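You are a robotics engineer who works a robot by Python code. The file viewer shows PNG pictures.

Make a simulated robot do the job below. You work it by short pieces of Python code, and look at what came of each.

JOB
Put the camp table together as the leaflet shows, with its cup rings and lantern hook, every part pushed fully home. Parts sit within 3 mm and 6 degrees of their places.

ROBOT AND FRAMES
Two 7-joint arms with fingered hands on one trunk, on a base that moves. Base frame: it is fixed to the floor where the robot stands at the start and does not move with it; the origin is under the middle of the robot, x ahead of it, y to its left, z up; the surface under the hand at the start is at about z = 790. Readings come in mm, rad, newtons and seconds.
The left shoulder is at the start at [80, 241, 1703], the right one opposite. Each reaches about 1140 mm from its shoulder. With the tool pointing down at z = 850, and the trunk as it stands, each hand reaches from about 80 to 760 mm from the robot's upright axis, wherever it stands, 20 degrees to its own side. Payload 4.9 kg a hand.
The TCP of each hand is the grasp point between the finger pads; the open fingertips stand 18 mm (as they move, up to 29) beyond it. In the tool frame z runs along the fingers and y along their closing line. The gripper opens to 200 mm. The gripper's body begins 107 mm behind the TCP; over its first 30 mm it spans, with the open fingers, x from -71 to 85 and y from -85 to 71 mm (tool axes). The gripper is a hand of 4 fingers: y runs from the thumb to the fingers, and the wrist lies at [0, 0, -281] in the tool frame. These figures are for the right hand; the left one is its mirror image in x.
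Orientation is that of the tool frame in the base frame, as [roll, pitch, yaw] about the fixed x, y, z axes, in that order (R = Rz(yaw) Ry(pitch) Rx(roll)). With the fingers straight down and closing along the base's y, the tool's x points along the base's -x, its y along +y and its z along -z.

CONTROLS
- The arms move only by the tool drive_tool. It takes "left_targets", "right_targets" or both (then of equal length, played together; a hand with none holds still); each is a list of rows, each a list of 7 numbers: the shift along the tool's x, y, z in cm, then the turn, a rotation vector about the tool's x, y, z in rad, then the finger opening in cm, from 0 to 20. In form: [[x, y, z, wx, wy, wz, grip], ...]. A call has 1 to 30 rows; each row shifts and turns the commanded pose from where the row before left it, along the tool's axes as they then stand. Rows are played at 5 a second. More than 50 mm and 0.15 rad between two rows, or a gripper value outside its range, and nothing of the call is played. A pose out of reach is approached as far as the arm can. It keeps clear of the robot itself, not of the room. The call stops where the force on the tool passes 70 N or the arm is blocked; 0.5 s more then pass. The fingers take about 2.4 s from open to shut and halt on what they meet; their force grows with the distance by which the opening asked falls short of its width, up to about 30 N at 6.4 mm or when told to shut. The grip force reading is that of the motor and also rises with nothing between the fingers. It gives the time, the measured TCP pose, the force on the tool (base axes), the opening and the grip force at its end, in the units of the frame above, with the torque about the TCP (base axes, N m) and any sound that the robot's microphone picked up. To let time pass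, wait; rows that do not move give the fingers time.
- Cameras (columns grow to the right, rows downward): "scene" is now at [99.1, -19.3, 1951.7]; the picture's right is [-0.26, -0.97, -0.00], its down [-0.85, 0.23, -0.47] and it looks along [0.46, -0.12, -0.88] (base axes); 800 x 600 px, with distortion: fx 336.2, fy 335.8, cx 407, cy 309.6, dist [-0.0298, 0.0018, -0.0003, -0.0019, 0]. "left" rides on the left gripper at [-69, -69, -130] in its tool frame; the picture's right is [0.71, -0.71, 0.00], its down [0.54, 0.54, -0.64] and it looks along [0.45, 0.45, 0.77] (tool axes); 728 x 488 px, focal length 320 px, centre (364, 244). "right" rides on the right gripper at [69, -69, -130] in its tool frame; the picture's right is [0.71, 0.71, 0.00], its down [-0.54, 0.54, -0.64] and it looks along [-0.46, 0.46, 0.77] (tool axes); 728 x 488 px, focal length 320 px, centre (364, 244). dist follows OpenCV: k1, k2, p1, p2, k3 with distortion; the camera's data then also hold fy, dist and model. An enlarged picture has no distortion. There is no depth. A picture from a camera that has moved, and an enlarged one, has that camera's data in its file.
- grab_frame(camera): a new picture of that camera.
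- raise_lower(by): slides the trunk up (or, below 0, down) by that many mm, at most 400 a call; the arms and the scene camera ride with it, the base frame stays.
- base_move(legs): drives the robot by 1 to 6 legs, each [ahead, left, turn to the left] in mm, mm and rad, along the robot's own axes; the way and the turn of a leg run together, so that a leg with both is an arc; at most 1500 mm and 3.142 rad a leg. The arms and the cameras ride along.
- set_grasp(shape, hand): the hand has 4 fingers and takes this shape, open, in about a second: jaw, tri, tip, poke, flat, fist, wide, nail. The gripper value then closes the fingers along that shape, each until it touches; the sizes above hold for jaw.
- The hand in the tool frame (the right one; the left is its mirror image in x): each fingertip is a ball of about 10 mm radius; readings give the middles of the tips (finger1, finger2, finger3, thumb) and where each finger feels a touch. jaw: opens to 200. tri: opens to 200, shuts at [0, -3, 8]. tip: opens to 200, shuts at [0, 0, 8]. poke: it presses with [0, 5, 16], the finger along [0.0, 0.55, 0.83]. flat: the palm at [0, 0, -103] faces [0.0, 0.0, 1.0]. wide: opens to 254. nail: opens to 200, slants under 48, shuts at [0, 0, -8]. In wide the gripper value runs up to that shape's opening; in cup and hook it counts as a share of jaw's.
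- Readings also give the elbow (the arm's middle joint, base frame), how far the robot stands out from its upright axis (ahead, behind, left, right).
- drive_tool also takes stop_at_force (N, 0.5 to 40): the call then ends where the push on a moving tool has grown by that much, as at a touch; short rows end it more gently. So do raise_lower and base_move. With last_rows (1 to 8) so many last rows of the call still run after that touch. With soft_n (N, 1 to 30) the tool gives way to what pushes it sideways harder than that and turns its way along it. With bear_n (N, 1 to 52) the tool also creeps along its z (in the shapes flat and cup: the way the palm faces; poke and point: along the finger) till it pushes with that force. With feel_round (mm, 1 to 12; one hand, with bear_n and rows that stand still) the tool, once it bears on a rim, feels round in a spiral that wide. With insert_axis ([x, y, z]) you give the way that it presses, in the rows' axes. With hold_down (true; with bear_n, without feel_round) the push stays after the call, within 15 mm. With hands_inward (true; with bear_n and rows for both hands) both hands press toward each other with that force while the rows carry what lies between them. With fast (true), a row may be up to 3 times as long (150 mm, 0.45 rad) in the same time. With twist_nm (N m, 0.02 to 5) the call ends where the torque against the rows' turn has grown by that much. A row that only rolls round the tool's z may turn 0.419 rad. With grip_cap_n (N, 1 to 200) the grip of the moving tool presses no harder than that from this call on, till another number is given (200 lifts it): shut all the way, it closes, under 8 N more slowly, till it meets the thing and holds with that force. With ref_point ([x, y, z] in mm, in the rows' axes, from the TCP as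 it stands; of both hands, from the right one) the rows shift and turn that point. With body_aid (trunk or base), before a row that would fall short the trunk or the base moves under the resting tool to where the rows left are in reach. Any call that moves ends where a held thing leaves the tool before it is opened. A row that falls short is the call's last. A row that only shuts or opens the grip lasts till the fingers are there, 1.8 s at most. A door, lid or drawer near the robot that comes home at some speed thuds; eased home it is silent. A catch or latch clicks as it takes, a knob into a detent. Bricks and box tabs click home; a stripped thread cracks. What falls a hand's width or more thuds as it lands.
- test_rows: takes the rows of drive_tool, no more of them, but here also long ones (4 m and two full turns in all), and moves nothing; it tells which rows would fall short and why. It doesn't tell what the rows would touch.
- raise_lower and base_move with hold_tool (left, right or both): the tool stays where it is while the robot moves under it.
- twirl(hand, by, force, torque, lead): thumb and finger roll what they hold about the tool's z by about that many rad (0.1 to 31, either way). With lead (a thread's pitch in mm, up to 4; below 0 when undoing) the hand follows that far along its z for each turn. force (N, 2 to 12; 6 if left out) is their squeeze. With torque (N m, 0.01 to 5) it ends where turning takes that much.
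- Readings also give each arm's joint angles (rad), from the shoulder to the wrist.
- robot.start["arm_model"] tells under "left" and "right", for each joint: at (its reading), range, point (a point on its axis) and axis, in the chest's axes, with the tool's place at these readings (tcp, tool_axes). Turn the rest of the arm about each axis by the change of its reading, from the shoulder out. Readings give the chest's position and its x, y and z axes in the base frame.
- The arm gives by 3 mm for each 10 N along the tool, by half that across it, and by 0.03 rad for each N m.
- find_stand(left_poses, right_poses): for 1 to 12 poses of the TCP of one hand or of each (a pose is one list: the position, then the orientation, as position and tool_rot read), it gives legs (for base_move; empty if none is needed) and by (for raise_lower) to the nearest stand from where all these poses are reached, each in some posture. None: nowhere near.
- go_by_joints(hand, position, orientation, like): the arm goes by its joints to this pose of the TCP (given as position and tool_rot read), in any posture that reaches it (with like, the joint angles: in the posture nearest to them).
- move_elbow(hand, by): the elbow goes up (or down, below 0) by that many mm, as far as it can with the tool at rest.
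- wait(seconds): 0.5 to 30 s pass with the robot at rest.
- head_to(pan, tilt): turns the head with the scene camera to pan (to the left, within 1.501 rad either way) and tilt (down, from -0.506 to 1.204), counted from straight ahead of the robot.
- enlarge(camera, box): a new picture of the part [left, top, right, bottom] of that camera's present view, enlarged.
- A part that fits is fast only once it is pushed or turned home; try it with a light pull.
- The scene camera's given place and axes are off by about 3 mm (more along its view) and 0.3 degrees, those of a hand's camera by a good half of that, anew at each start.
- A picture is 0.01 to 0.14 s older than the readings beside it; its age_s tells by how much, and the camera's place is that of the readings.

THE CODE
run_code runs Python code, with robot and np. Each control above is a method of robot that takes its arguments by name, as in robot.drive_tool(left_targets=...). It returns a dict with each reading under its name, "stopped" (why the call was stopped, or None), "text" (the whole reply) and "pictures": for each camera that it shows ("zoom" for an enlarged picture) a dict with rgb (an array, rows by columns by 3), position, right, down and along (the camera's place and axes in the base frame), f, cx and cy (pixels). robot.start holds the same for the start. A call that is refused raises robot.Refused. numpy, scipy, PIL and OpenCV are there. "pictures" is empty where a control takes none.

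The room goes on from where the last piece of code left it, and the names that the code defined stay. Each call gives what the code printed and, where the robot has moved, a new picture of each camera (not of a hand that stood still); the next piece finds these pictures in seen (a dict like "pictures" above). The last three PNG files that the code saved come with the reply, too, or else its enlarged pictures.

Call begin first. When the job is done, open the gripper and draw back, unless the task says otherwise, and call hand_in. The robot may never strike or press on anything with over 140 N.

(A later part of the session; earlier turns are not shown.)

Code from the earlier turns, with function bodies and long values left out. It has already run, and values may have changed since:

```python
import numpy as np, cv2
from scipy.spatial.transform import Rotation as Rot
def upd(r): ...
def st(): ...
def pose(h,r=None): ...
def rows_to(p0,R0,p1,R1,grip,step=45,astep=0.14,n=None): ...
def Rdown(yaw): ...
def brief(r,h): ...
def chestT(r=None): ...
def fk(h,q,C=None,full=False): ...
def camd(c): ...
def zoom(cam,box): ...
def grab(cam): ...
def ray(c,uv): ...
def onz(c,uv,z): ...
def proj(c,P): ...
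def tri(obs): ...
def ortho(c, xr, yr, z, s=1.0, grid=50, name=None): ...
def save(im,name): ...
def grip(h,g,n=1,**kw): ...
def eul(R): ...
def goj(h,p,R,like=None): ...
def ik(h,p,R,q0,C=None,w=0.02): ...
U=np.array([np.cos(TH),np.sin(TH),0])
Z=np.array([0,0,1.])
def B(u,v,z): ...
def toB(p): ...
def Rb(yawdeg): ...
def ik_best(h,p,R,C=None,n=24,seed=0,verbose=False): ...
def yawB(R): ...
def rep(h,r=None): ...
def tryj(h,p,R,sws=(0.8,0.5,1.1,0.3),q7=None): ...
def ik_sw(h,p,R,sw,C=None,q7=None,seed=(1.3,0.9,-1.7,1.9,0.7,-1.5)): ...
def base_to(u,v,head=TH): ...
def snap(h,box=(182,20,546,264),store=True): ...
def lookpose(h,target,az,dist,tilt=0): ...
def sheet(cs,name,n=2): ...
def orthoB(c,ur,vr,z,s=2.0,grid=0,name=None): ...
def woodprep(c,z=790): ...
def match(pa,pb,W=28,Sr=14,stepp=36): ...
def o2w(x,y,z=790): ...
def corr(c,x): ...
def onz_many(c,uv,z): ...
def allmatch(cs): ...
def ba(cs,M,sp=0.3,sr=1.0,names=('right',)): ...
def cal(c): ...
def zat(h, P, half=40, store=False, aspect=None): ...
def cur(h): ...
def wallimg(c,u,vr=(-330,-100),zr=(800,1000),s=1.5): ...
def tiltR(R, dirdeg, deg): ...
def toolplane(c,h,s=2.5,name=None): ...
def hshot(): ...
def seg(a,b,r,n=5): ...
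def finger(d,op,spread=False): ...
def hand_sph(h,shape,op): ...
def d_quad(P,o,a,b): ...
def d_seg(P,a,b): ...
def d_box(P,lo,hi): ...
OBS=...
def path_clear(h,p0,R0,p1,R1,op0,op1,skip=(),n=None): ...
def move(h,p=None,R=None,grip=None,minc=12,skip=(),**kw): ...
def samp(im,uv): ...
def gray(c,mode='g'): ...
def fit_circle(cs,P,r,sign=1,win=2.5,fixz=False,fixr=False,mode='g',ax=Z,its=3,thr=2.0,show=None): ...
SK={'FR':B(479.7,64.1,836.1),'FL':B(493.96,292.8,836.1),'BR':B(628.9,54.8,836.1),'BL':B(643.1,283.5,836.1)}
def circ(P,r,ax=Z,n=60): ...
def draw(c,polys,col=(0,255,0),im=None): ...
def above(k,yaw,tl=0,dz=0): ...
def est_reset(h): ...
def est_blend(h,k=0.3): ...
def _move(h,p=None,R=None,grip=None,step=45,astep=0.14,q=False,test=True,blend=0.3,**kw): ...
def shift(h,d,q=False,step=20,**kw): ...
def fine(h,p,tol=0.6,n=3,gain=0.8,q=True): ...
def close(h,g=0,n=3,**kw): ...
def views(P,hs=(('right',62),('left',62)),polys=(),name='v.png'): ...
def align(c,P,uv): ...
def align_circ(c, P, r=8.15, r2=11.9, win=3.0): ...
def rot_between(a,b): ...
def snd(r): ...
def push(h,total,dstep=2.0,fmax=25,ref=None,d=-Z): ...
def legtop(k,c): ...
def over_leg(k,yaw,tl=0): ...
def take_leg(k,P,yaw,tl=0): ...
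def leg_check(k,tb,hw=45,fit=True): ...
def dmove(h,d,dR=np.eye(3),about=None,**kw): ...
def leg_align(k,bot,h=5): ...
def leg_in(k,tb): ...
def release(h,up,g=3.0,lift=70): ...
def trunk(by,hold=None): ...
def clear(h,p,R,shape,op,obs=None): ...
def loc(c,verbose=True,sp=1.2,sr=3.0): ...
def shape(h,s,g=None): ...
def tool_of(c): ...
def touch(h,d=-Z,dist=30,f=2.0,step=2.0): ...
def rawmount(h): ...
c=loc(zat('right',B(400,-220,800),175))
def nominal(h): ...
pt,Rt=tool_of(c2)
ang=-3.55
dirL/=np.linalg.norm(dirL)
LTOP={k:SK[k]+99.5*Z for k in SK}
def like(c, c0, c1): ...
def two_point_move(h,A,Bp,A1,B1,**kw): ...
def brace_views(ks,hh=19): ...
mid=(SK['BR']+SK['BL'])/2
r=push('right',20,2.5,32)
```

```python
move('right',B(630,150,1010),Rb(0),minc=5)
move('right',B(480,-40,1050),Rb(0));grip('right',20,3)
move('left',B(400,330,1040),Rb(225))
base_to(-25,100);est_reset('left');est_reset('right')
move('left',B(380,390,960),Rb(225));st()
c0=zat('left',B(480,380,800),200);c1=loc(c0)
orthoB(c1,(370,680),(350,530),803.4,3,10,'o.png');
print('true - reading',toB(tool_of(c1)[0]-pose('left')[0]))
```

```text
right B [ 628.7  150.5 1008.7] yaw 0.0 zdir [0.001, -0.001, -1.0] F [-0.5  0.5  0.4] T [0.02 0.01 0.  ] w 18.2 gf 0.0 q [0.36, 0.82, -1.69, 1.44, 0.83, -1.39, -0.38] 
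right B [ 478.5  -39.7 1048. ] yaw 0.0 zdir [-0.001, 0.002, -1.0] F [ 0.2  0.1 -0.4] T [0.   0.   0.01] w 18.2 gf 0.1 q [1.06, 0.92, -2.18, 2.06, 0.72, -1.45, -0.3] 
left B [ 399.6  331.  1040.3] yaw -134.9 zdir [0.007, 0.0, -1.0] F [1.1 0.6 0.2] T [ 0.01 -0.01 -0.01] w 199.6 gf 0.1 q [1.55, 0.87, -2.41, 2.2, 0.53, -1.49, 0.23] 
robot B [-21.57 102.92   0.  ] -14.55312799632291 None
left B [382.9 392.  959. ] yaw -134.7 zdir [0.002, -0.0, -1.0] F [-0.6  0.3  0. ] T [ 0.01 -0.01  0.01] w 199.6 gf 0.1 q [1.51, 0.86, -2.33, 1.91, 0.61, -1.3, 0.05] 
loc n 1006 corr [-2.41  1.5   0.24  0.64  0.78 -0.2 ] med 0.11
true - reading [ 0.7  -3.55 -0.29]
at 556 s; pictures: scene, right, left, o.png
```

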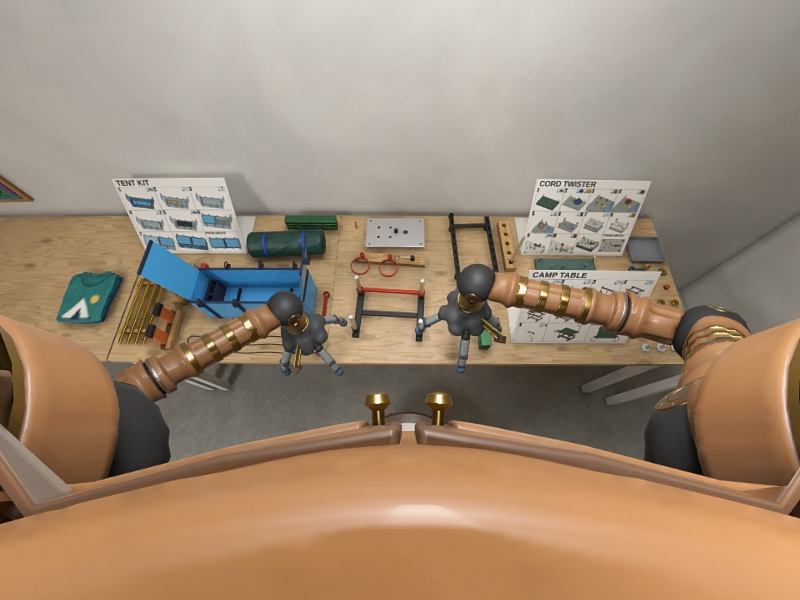

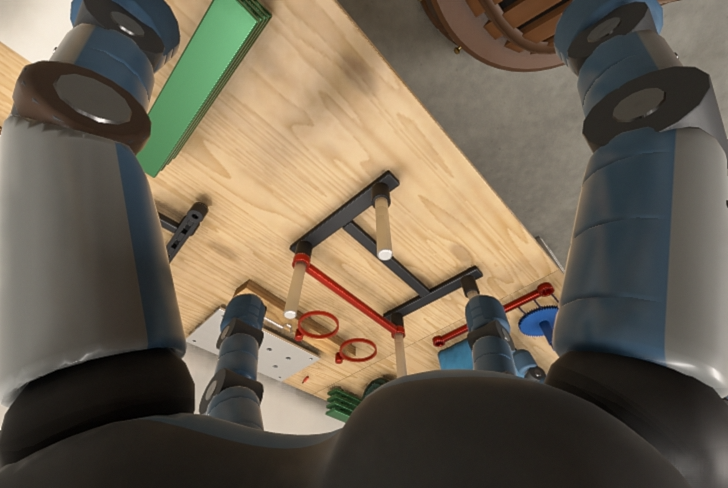

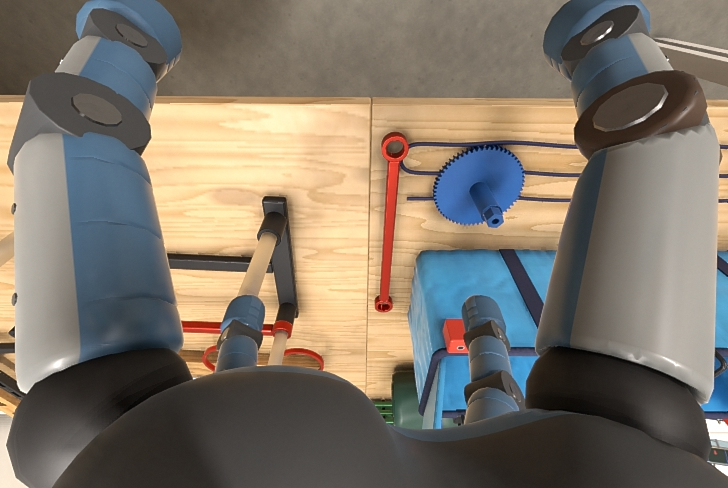

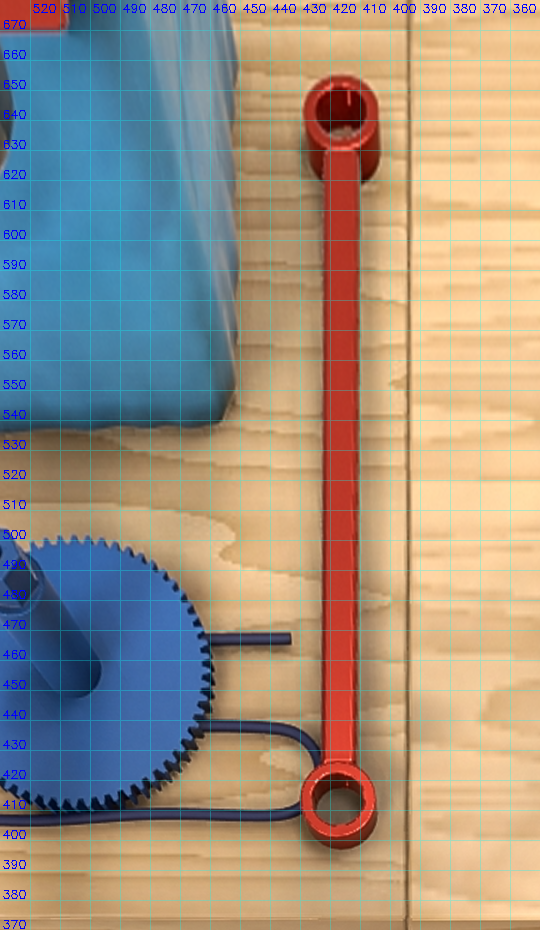

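```python
offL=toB(tool_of(c1)[0]-pose('left')[0])
R=tiltR(Rb(180),0,5);g=B(492,416.7,801.4)-8*R[:,2]-B(offL[0],offL[1],0)*0.8
print({k:v for k,v in clear('left',g,R,'tip',28).items() if v<50})
move('left',B(400,410,990),R,grip=4);shape('left','tip',2.8)
move('left',g+B(-20,0,170),R,minc=8)
move('left',g+30*Z,R,minc=8,stop_at_force=3);st()
c=zat('left',g-8*Z,75);pt,Rt=tool_of(c)
save(draw(c,[np.array([B(414,417,803),B(643,416.3,803)]),np.array([pt+8*Rt[:,2],pt+8*Rt[:,2]-28*Z])]),'a.png')
```

```text
{'flap': 11.4, 'tentbox': 11.3, 'gear': -1.6, 'legFL': 41.8}
left B [403.2 412.1 989.2] yaw 179.8 zdir [0.085, 0.003, -0.996] F [-1.1  0.4 -0.6] T [-0.03 -0.05  0.  ] w 114.5 gf 0.1 q [1.33, 1.1, -2.4, 1.98, 0.64, -1.1, -0.48] 
left B [402.  409.1 989.3] yaw 179.9 zdir [0.084, 0.002, -0.996] F [-0.4 -0.5  0.5] T [0.01 0.01 0.01] w 28.5 gf 0.1 q [1.33, 1.1, -2.39, 1.98, 0.64, -1.11, -0.48] 
   tips [[-146.0, -0.7, -13.0], [-0.1, 24.3, 7.8], [144.7, 0.8, -11.5], [0.2, -24.0, 8.2]]
Traceback (most recent call last):
  File "code86", line 6, in <module>
    move('left',g+B(-20,0,170),R,minc=8)
    ~~~~^^^^^^^^^^^^^^^^^^^^^^^^^^^^^^^^
  File "code34", line 21, in move
    if bad: raise RuntimeError('too close: '+str(bad))
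            ^^^^^^^^^^^^^^^^^^^^^^^^^^^^^^^^^^^^^^^^^^
RuntimeError: too close: {'flap': -18.1}
at 563 s; pictures: scene, left
```

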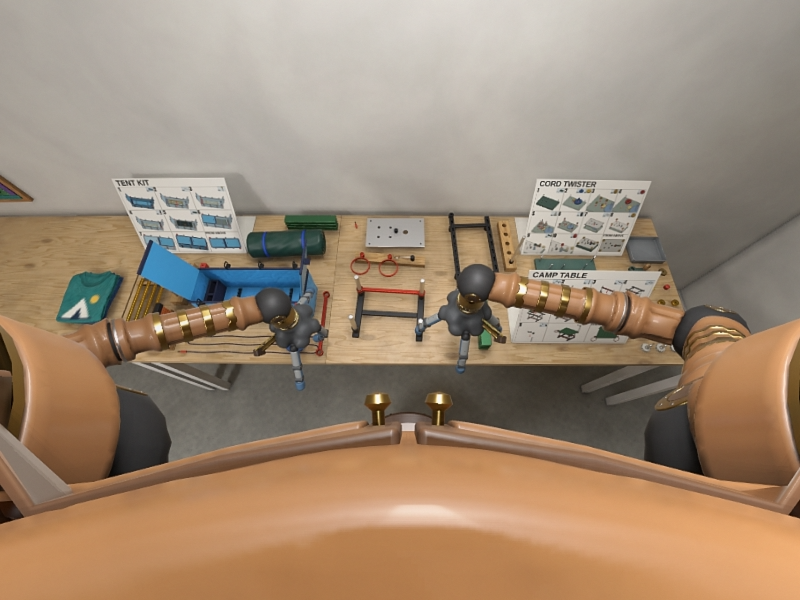

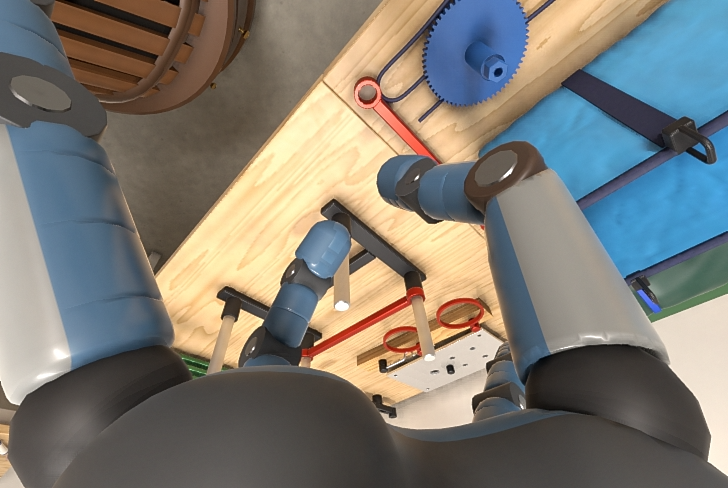

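```python
def d_cyl(P,c,r,z0,z1):
    dr=np.maximum(np.linalg.norm((P-c)[:,:2],axis=1)-r,0);dz=np.maximum(np.maximum(z0-P[:,2],P[:,2]-z1),0);return np.hypot(dr,dz)
OBS['gear']=lambda P:np.minimum(d_seg(P,B(458,508,790),B(458,508,836))-10,d_cyl(P,B(458,508,0),47,790,803))
print({k:v for k,v in clear('left',g,R,'tip',28).items() if v<50})
move('left',B(395,405,860),R,minc=3)
move('left',g+34*Z,R,minc=6,stop_at_force=3,step=15);st()
c=zat('left',g-8*Z,75);pt,Rt=tool_of(c)
save(draw(c,[np.array([B(414,417,803),B(643,416.3,803)]),np.array([pt+8*Rt[:,2],pt+8*Rt[:,2]-32*Z])]),'a.png')
```

```text
{'flap': 11.4, 'tentbox': 11.3, 'gear': 2.2, 'legFL': 41.8}
left B [394.9 403.6 859.9] yaw 179.9 zdir [0.08, 0.0, -0.997] F [-0.4  0.5  0.1] T [-0.04 -0.05 -0.02] w 28.5 gf 0.1 q [1.27, 0.92, -2.47, 1.65, 0.56, -0.92, -0.51] 
Traceback (most recent call last):
  File "code87", line 7, in <module>
    move('left',g+34*Z,R,minc=6,stop_at_force=3,step=15);st()
    ~~~~^^^^^^^^^^^^^^^^^^^^^^^^^^^^^^^^^^^^^^^^^^^^^^^^
  File "code34", line 21, in move
    if bad: raise RuntimeError('too close: '+str(bad))
            ^^^^^^^^^^^^^^^^^^^^^^^^^^^^^^^^^^^^^^^^^^
RuntimeError: too close: {'flap': 5.0}
at 564 s; pictures: scene, left
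```

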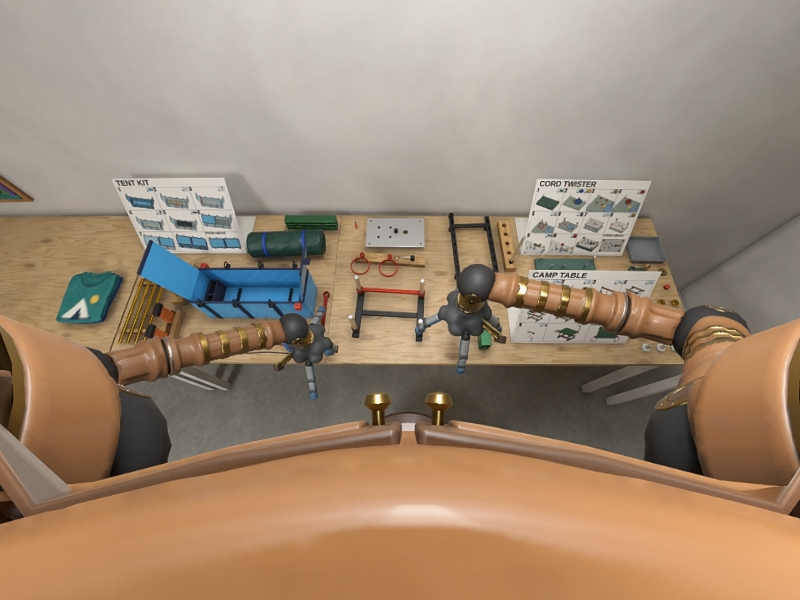

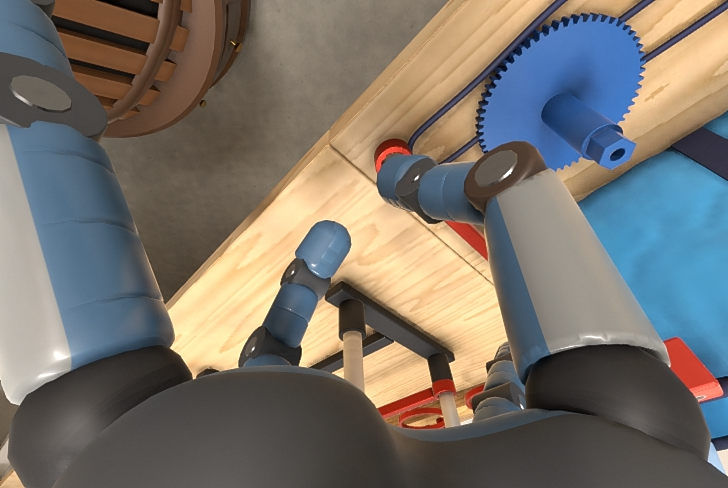

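```python
R=tiltR(Rb(180),0,7.5);g=B(488,416.7,801.4)-8*R[:,2]-B(offL[0],offL[1],0)*0.8
print({k:v for k,v in clear('left',g,R,'tip',28).items() if v<50})
move('left',g+B(-45,-6,40),R,minc=6,stop_at_force=3,step=15)
move('left',g+28*Z,R,minc=8,stop_at_force=3,step=15);st()
c=zat('left',g-8*Z,75);pt,Rt=tool_of(c)
save(draw(c,[np.array([B(414,417,803),B(643,416.3,803)]),np.array([pt+8*Rt[:,2],pt+8*Rt[:,2]-26*Z])]),'a.png')
```

```text
{'flap': 17.6, 'tentbox': 15.6, 'gear': 1.0, 'legFL': 42.8}
left B [442.  413.1 850.1] yaw 180.0 zdir [0.123, -0.001, -0.992] F [ 0.  -0.8 -0.1] T [0.   0.   0.03] w 28.5 gf 0.1 q [1.21, 0.9, -2.4, 1.55, 0.58, -0.86, -0.56] 
left B [486.5 418.3 836.1] yaw 179.9 zdir [0.131, 0.0, -0.991] F [-0.3  0.2 -0.1] T [ 0.01 -0.02  0.01] w 28.5 gf 0.1 q [1.13, 0.88, -2.32, 1.42, 0.66, -0.82, -0.64]
at 570 s; pictures: scene, left, a.png
```

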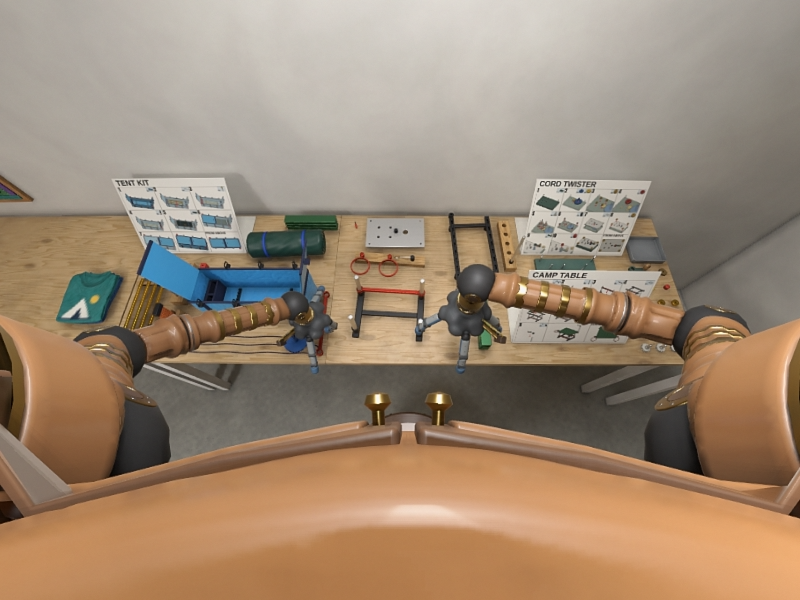

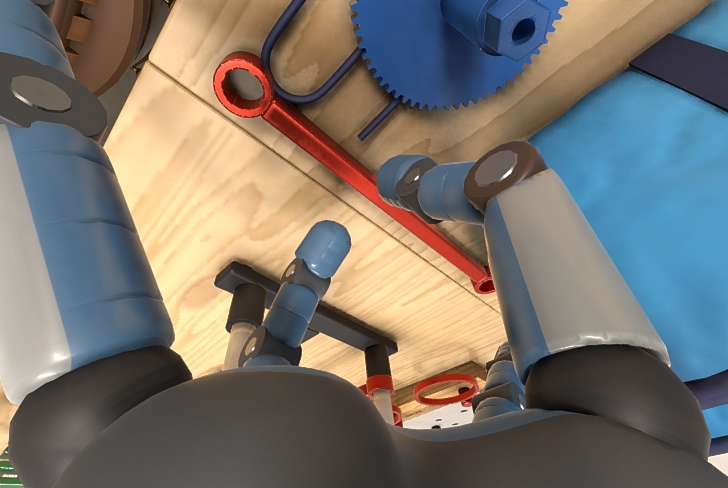

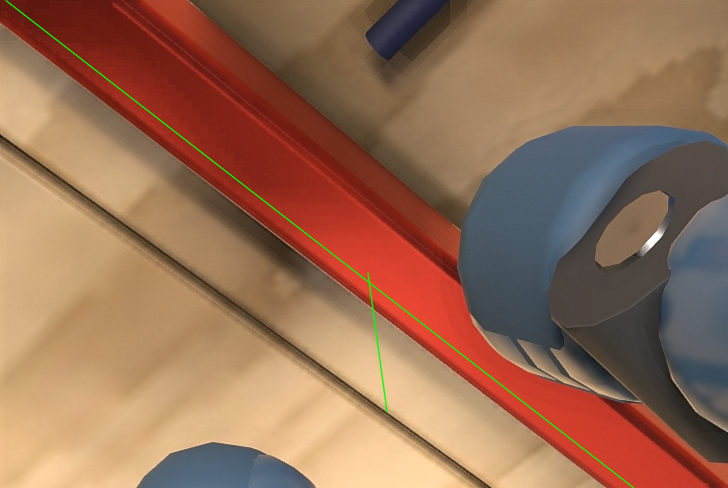

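```python
shift('left',B(0.5,1,-20),step=5,stop_at_force=2)
r=touch('left',dist=14,step=1.0)
r=close('left',0.6,3,grip_cap_n=6);print(r.get('left_touch'))
est_reset('left');u0=toB(pose('left')[0])[0]
shift('left',[0,0,0.8])
r=shift('left',B(0,-24,0),step=4,stop_at_force=4);print(r.get('left_touch'),r['left_fingertips'])
```

```text
left B [486.4 419.4 817. ] yaw 180.0 zdir [0.133, -0.002, -0.991] F [-0.3 -1.1 -0.3] T [0.01 0.01 0.03] w 28.5 gf 0.0 q [1.11, 0.85, -2.32, 1.35, 0.66, -0.78, -0.66] 
left B [487.8 419.6 809.8] yaw 180.0 zdir [0.131, -0.002, -0.991] F [ 0.  -0.5 -0.2] T [-0.02  0.    0.01] w 28.9 gf 0.0 q [1.1, 0.84, -2.32, 1.32, 0.67, -0.77, -0.67] STOP:stopped in row 9 (left hand): the force on the tool changed by as much as was asked; the commanded pose now lies on the row's line, as far along as the tool got
left B [488.3 419.9 809.9] yaw 180.0 zdir [0.133, -0.002, -0.991] F [-0.5 -0.   1.8] T [0.01 0.   0.01] w 15.3 gf 3.4 q [1.1, 0.84, -2.31, 1.32, 0.67, -0.77, -0.67] 
   tips [[-126.4, 0.2, 1.0], [-0.2, 12.6, 5.5], [124.5, -0.2, 3.0], [0.2, -15.8, 6.6]]
[None, [0.2, 4.5, 7.8], None, [0.6, -6.4, 7.7]]
left B [488.  419.9 810.3] yaw 180.0 zdir [0.131, 0.001, -0.991] F [-1.7  0.5 -0.4] T [ 0.04  0.04 -0.02] w 15.0 gf 5.5 q [1.1, 0.84, -2.32, 1.32, 0.67, -0.77, -0.67] 
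left B [488.2 396.6 811. ] yaw 180.0 zdir [0.133, 0.001, -0.991] F [-0.   0.4  1.8] T [-0.01 -0.02 -0.01] w 11.7 gf 5.6 q [1.08, 0.82, -2.3, 1.33, 0.64, -0.8, -0.63] 
[None, [-0.2, 4.9, 8.8], None, [0.2, -7.0, 9.2]] [[-123.4, -0.1, 2.4], [0.4, 12.7, 7.3], [123.5, 0.1, 2.4], [0.2, -15.8, 6.6]]
at 579 s; pictures: scene, left
```

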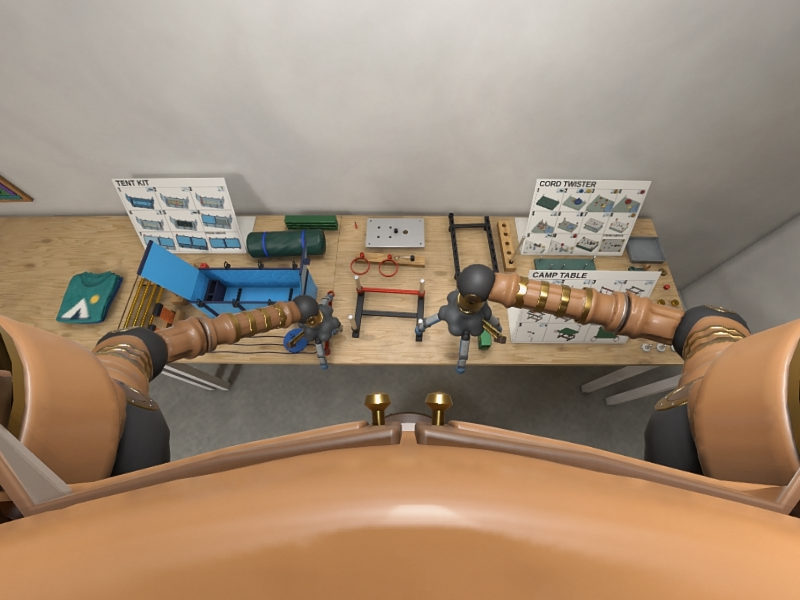

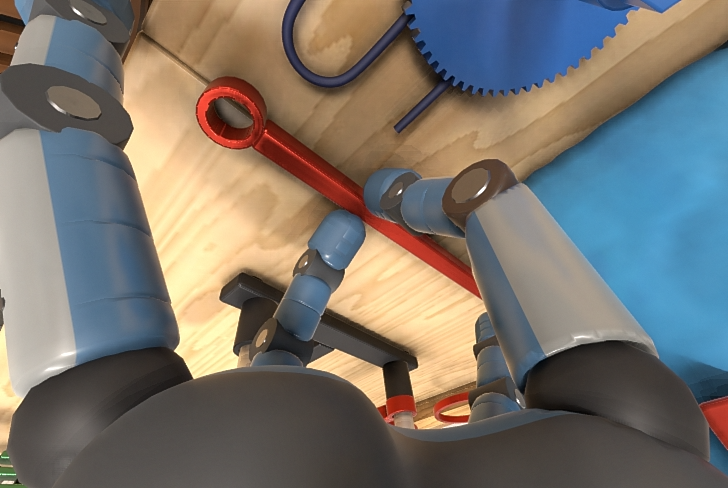

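```python
est_reset('left');p0,R0=pose('left')
r=move('left',p0+B(-124,0,0.3),R0,step=8,stop_at_force=4,minc=0);print(r.get('left_touch'))
c=cur('left');Pn=onz(c,(232,118),803.4);print('near eye if unmoved in hand',toB(Pn))
save(c['rgb'],'a.png')
```

```text
left B [362.7 396.1 810.3] yaw 180.0 zdir [0.133, -0.002, -0.991] F [0.8 0.3 1.5] T [-0.01 -0.02  0.  ] w 11.8 gf 6.0 q [1.34, 0.83, -2.56, 1.56, 0.39, -0.83, -0.46] 
[None, [-0.4, 5.2, 9.0], None, [-0.4, -6.9, 9.3]]
near eye if unmoved in hand [291.83 395.68 803.4 ]
at 584 s; pictures: scene, left, a.png
```

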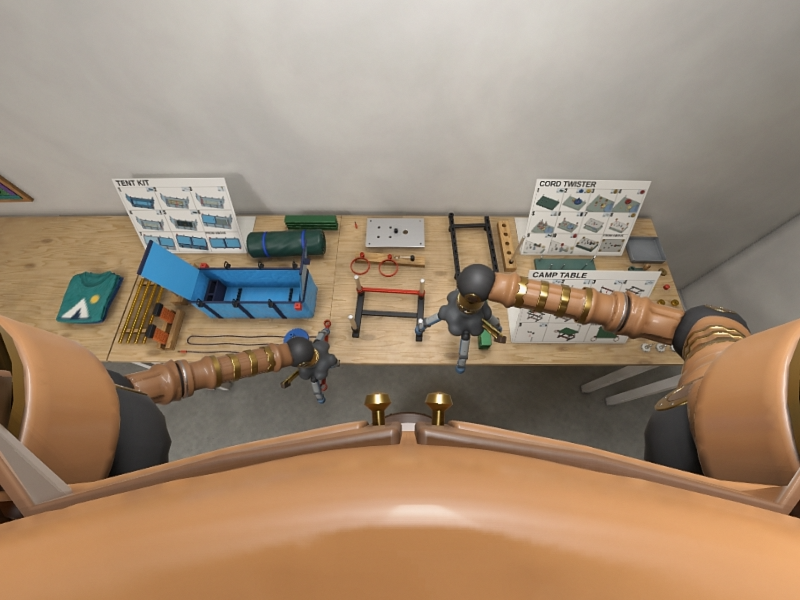

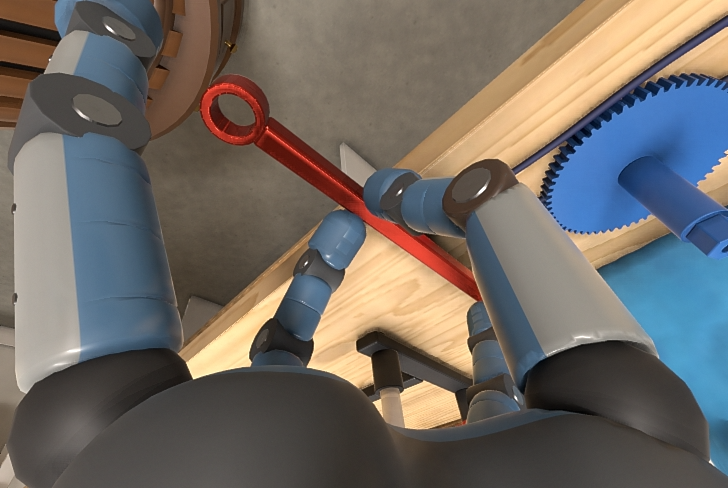

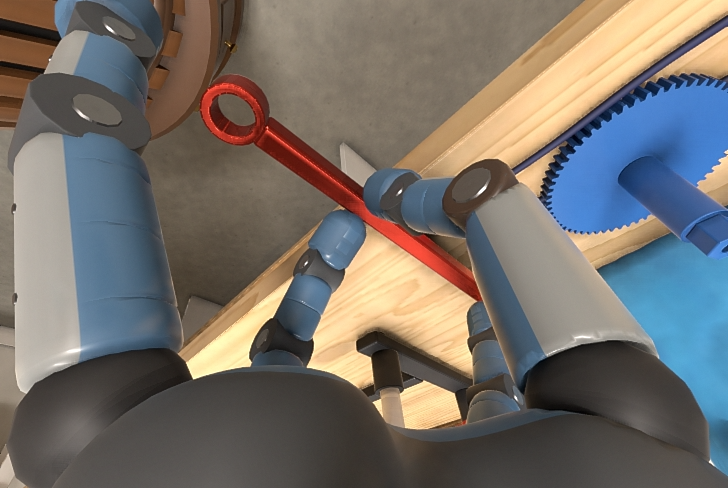

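```python
shift('left',[0,0,-0.8])
close('left',1.6,2);close('left',3.0,2);est_reset('left')
shift('left',[0,0,40],step=10)
move('left',B(345,400,950),Rb(180),minc=5)
shape('left','jaw',4.0)
move('left',B(340,396,870),Rb(225));st()
def bar_line(c,z,us,vr):
    s=4.0;im=orthoB(c,(us[0],us[1]),vr,z,s).astype(float);m=(im[...,0]>1.9*im[...,1])&(im[...,0]>50);pts=[]
    for i in range(0,m.shape[0],4):
        k=np.nonzero(m[i])[0]
        if 36<len(k)<56 and k[-1]-k[0]<58: pts.append((us[1]-i/s,vr[1]-(k[0]+k[-1])/2/s))
    pts=np.array(pts);a=np.polyfit(pts[:,0],pts[:,1],1);return a,len(pts),pts[:,0].min(),pts[:,0].max()
c=zat('left',B(380,396,800),230);a,*rest=bar_line(c,802,(300,510),(365,425));pt,Rt=tool_of(c)
print(a,rest,'bar v at tool',np.polyval(a,pt@U),'tool',toB(pt),'ang',np.degrees(a[0]),yawB(Rt))
```

```text
left B [362.5 396.1 810. ] yaw 180.0 zdir [0.133, -0.002, -0.991] F [ 0.2 -0.1  1.8] T [-0.02  0.01  0.  ] w 11.8 gf 6.8 q [1.34, 0.83, -2.56, 1.56, 0.4, -0.83, -0.46] 
left B [363.  395.7 809.9] yaw 180.0 zdir [0.133, 0.001, -0.991] F [ 0.1 -0.1 -0.3] T [-0.    0.01  0.02] w 15.8 gf 0.1 q [1.34, 0.83, -2.56, 1.56, 0.4, -0.83, -0.46] 
   tips [[-116.4, -0.2, 6.1], [0.6, 14.9, 7.2], [117.0, 0.1, 5.0], [0.6, -16.2, 7.1]]
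left B [363.1 395.7 809.9] yaw 180.0 zdir [0.133, 0.001, -0.991] F [ 1.1 -0.4  0.2] T [-0.03 -0.01  0.04] w 29.0 gf 0.0 q [1.34, 0.83, -2.56, 1.56, 0.4, -0.83, -0.46] 
   tips [[-144.7, 0.3, -12.7], [0.2, 24.1, 7.6], [145.6, 0.2, -14.1], [-0.2, -23.9, 7.8]]
left B [364.4 396.8 851.1] yaw 180.0 zdir [0.133, 0.001, -0.991] F [0.7 1.1 0.6] T [-0.02 -0.01  0.01] w 29.1 gf 0.0 q [1.36, 0.9, -2.56, 1.69, 0.41, -0.9, -0.44] 
left B [346.6 400.3 948.6] yaw -180.0 zdir [0.004, 0.002, -1.0] F [-0.8 -0.  -0.3] T [ 0.01 -0.03  0.01] w 29.1 gf 0.1 q [1.34, 1.06, -2.49, 1.94, 0.63, -1.09, -0.46] 
left B [346.3 400.5 948.3] yaw -180.0 zdir [0.002, 0.002, -1.0] F [ 1.   1.2 -0.4] T [ 0.01 -0.03 -0.01] w 41.0 gf 0.1 q [1.34, 1.05, -2.49, 1.94, 0.64, -1.09, -0.46] 
   tips [[-23.6, -0.3, 6.2], [-0.1, 23.1, 5.6], [22.9, 0.0, 4.4], [0.2, -28.7, 5.7]]
left B [340.2 395.  870.3] yaw -134.9 zdir [-0.003, 0.0, -1.0] F [0.5 0.3 0.2] T [0.02 0.03 0.  ] w 39.8 gf 0.1 q [1.58, 0.78, -2.47, 1.73, 0.51, -1.13, 0.02] 
[  0.01 393.17] [195, np.float64(302.0), np.float64(496.0)] bar v at tool 396.94297318351295 tool [340.63 396.13 868.88] ang 0.634828316559624 -135.1352640019966
at 596 s; pictures: scene, left, 719_zoom.png
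```

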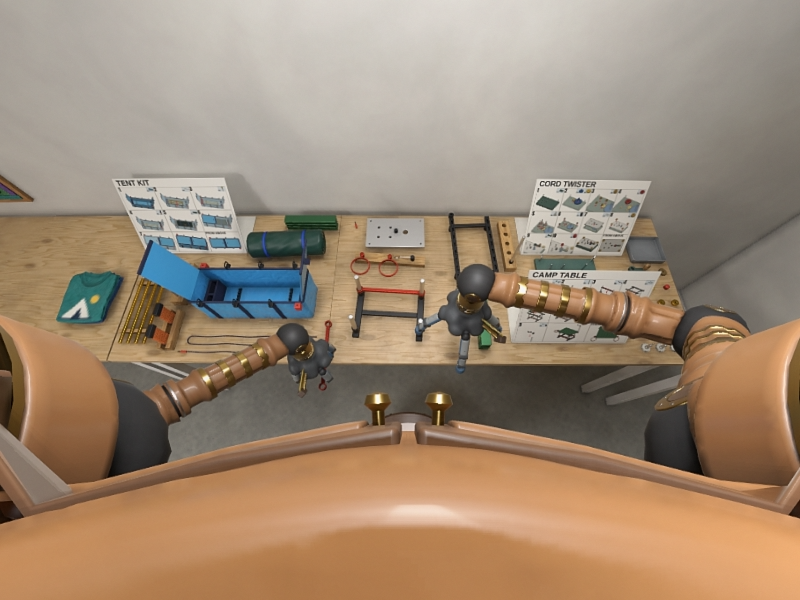

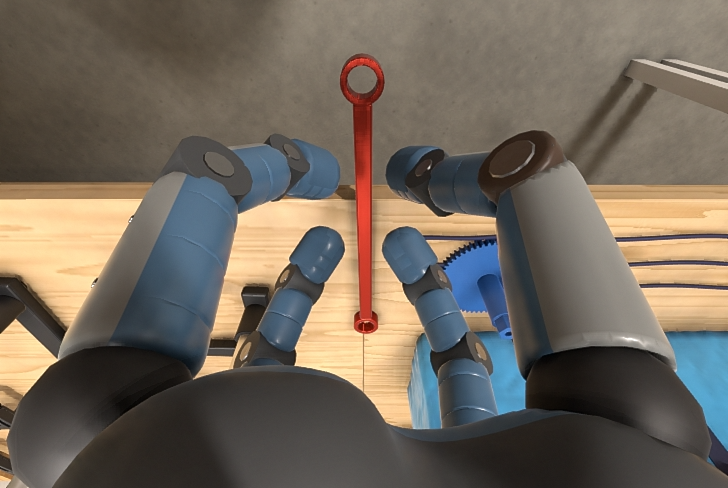

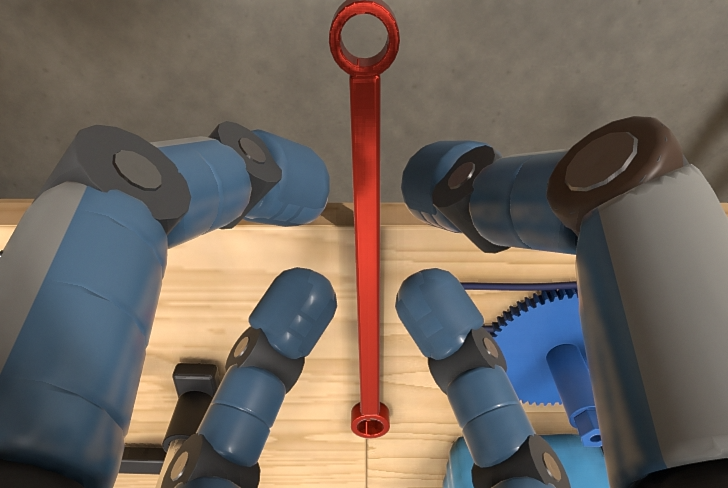

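```python
dmove('left',B(-1.5,0.8,-30),Rot.from_euler('z',0.7,degrees=True).as_matrix())
shift('left',B(0,0,-35.5),step=5,stop_at_force=2);st()
r=close('left',0,3,grip_cap_n=10);print(r.get('left_touch'));est_reset('left')
shift('left',[0,0,15],step=4);r=st();print(r.get('left_touch'),r['left_fingertips'],r['left_mean force'])
```

```text
left B [338.9 398.2 839.5] yaw -134.5 zdir [-0.005, 0.003, -1.0] F [-0.2  0.9  0.2] T [0.01 0.02 0.02] w 39.8 gf 0.1 q [1.57, 0.75, -2.47, 1.64, 0.5, -1.07, 0.01] 
left B [337.9 396.2 803.9] yaw -134.5 zdir [-0.005, 0.003, -1.0] F [-0.2 -0.6 -0.7] T [-0.02  0.05  0.04] w 39.8 gf 0.0 q [1.55, 0.7, -2.47, 1.53, 0.49, -1.01, -0.02] 
left B [337.9 396.1 803.9] yaw -134.5 zdir [-0.005, 0.003, -1.0] F [-0.  -1.1 -0.2] T [ 0.01  0.01 -0.02] w 19.8 gf 10.2 q [1.55, 0.7, -2.47, 1.53, 0.49, -1.01, -0.02] 
   tips [[-16.6, 2.1, 6.8], [-1.0, 17.0, 7.1], [17.2, -1.9, 6.4], [-0.1, -18.2, 7.4]]
[[-11.7, -2.9, 7.0], [2.6, 12.4, 7.3], [11.7, 3.0, 6.4], [-5.2, -12.2, 6.8]]
left B [338.  398.5 819.5] yaw -134.6 zdir [-0.005, 0.003, -1.0] F [-0.4 -0.9 -0.3] T [-0.01  0.04 -0.02] w 19.4 gf 9.5 q [1.56, 0.72, -2.47, 1.58, 0.5, -1.03, -0.01] 
[[-13.2, -4.2, 6.8], [3.0, 12.4, 6.5], [11.5, 4.5, 7.4], [-5.2, -13.0, 7.3]] [[-16.1, 1.1, 7.7], [-0.9, 17.0, 7.5], [16.8, -0.6, 7.3], [-0.1, -18.2, 7.4]] [0.13, 0.37, -0.6]
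at 603 s; pictures: scene, left
```

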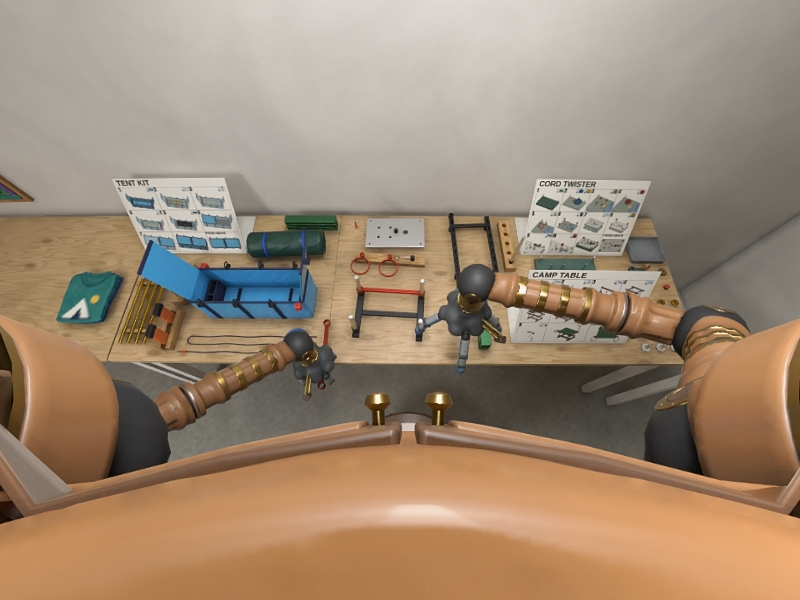

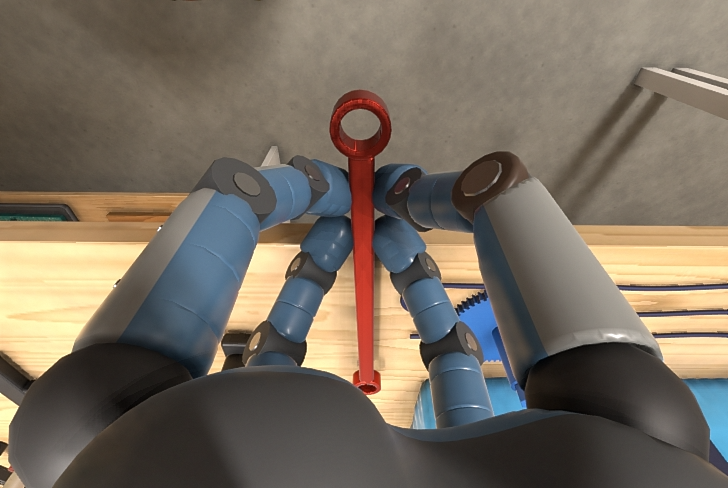

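```python
shift('left',[0,0,60],step=10)
move('left',B(335,380,995),step=25,minc=5)
move('right',B(430,-70,1030),Rb(25))
move('left',B(360,330,995),Rb(170),step=25,astep=0.1)
move('left',SK['FL']-42*dirL+Z*145,Rb(135+ang),step=25,astep=0.1);r=st();print(r.get('left_touch'))
def pair_views(ks,hh,hold,wid=(62,40,40,40)):
    o='left' if hold=='right' else 'right'
    out=[]
    for h,ws in ((hold,wid[:2]),(o,wid[2:])):
        c0=zat(h,B(560,170,880),210);c1=loc(c0)
        out.append([like(zat(h,LTOP[k]+hh/2*Z,w),c0,c1) for k,w in zip(ks,ws)])
    sheet([draw(c,[circ(LTOP[k]+hh*Z,r_) for k in ks for r_ in (8.5,12.5)]+[circ(LTOP[k],6.5) for k in ks]) for c in out[0]+out[1]],'v.png');return out
for k in ('FL','FR'):LTOP[k]=SK[k]+98.8*Z
zl,zr=pair_views(('FL','FR'),40,'left',(62,55,55,55))
```

```text
left B [337.  397.2 879.2] yaw -134.0 zdir [-0.003, 0.001, -1.0] F [-0.2  0.9 -0.1] T [ 0.03  0.04 -0.01] w 19.8 gf 10.4 q [1.6, 0.79, -2.47, 1.77, 0.51, -1.15, 0.03] 
left B [334.  382.  997.1] yaw -134.0 zdir [-0.001, -0.0, -1.0] F [-0.8 -0.  -0.3] T [ 0.03  0.04 -0.01] w 19.8 gf 10.2 q [1.57, 0.93, -2.42, 2.08, 0.57, -1.34, 0.16] 
right B [ 433.9  -71.4 1028.1] yaw 25.3 zdir [-0.004, 0.002, -1.0] F [-0.2 -0.5 -0.2] T [-0.01  0.02  0.01] w 200.0 gf 0.1 q [0.99, 1.06, -2.22, 1.97, 0.82, -1.27, -0.73] 
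left B [361.3 330.3 996.1] yaw 170.2 zdir [0.002, -0.004, -1.0] F [-0.5  0.3  0.1] T [-0.02  0.04  0.  ] w 19.8 gf 10.4 q [1.17, 1.07, -2.42, 2.04, 0.67, -1.2, -0.46] 
left B [491.6 253.2 981.3] yaw 131.8 zdir [0.0, -0.003, -1.0] F [ 0.4  0.  -0.7] T [ 0.   -0.01 -0.03] w 19.8 gf 9.6 q [0.73, 1.13, -2.24, 1.73, 0.94, -1.06, -1.09] 
[[-13.1, -5.0, 6.8], [4.0, 12.2, 7.6], [12.3, 4.3, 6.7], [-4.8, -13.1, 7.5]]
loc n 261 corr [-0.44  0.88  0.44 -1.8   0.6  -0.78] med 0.17
loc n 2134 corr [ 0.21  0.45  0.29 -0.12  1.82  0.16] med 0.12
at 613 s; pictures: scene, right, left, v.png
```

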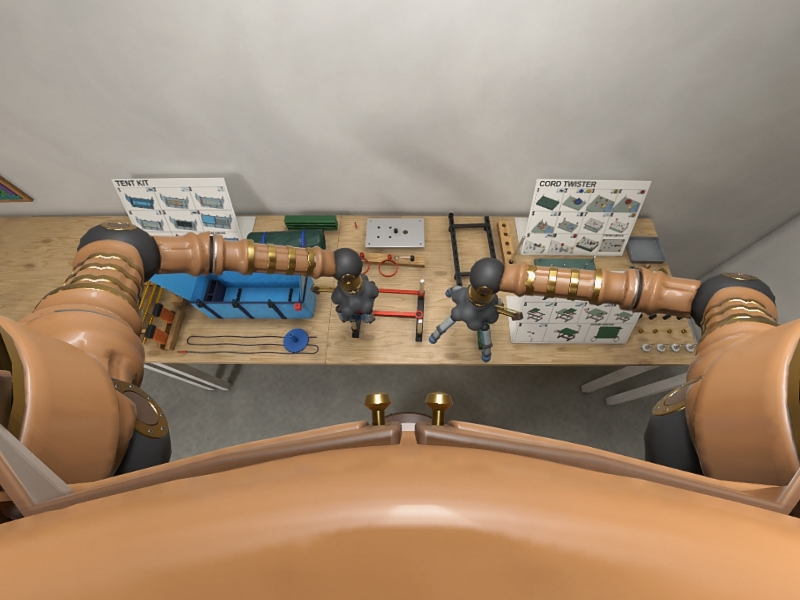

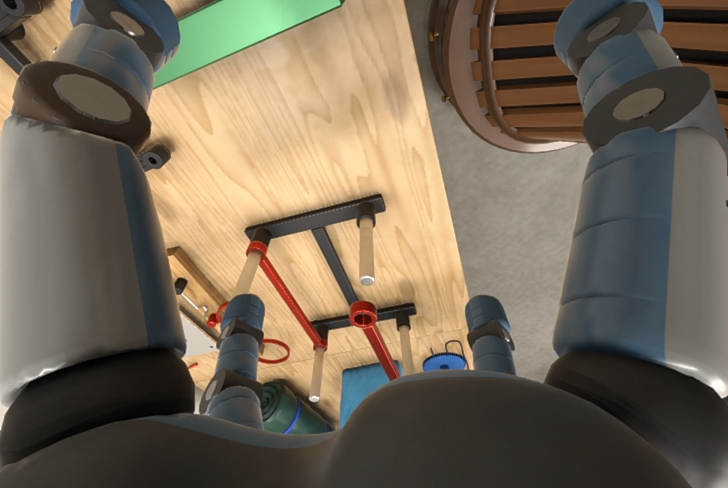

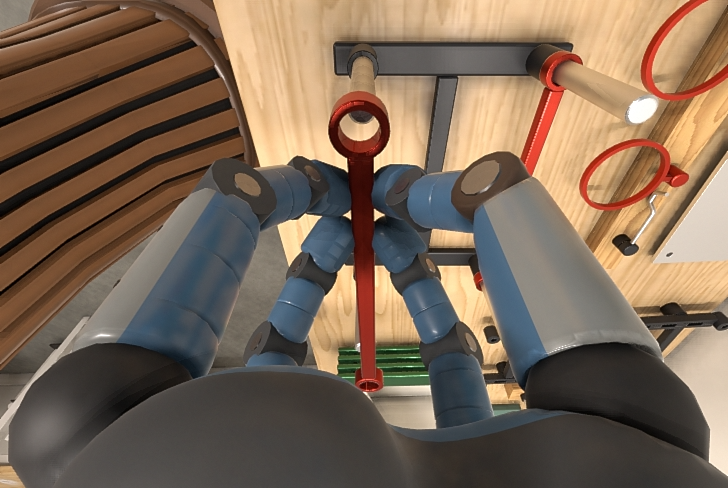

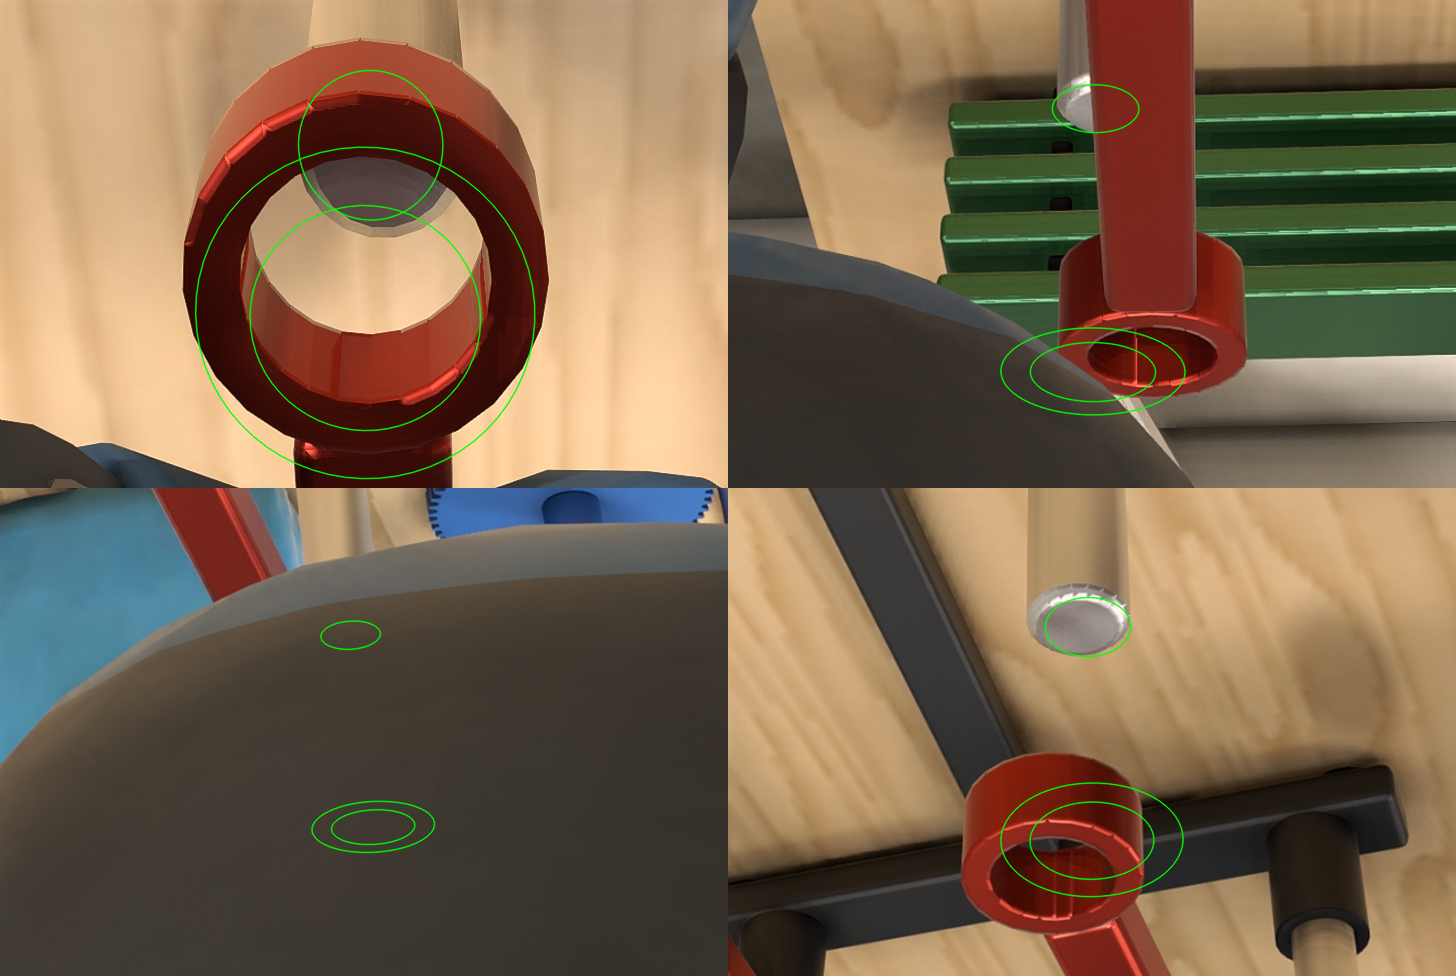

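```python
Pfar,e=tri([(zl[1],(425,355)),(zr[1],(325,389))]);print('far',toB(Pfar),e)
d=ray(zl[0],(366,272));ts=np.arange(100,200,0.05);Q=zl[0]['p']+ts[:,None]*d
Pnear=Q[np.argmin(abs(np.linalg.norm(Q-Pfar,axis=1)-229.1))];print('near by length',toB(Pnear))
d0=np.linalg.norm(LTOP['FL']+40*Z-zl[0]['p']);print('by size',toB(zl[0]['p']+d*d0*339*1.02/364))
T1=onz(zl[0],(381,149),934.5);T2=onz(zr[1],(352,136),935);print(toB(T1-SK['FL']),toB(T2-SK['FR']),np.linalg.norm(T1-T2))
LTOP['FL']=T1;LTOP['FR']=T2
two_point_move('left',Pnear,Pfar,T1+19*Z,T2+19*Z,stop_at_force=2)
move('right',B(440,-30,1030),tiltR(Rb(20),65,15));st()
zl,zr=pair_views(('FL','FR'),19,'left')
```

```text
far [487.71  69.48 975.36] [0.45, 0.45]
near by length [494.47 298.42 980.36]
by size [494.48 298.51 980.59]
[ 0.9  -0.43 98.29] [ 0.75 -0.95 98.79] 229.6349715096249
left B [489.1 245.7 955.6] yaw 129.8 zdir [-0.002, -0.022, -1.0] F [0.8 0.2 0.1] T [ 0.03 -0.   -0.02] w 19.8 gf 9.4 q [0.71, 1.09, -2.26, 1.67, 0.93, -1.01, -1.14] 
right B [ 443.5  -31.2 1029.2] yaw 20.8 zdir [0.108, 0.237, -0.965] F [ 1.  -0.2 -0.5] T [-0.03  0.   -0.01] w 200.0 gf 0.2 q [1.14, 0.99, -2.26, 2.0, 0.71, -1.05, -0.72] 
loc n 348 corr [ 0.75 -0.28  1.75 -1.31  0.68  0.04] med 0.17
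loc n 1957 corr [-0.64  0.6   0.54  0.77 -0.49  0.81] med 0.12
at 616 s; pictures: scene, right, left, v.png
```

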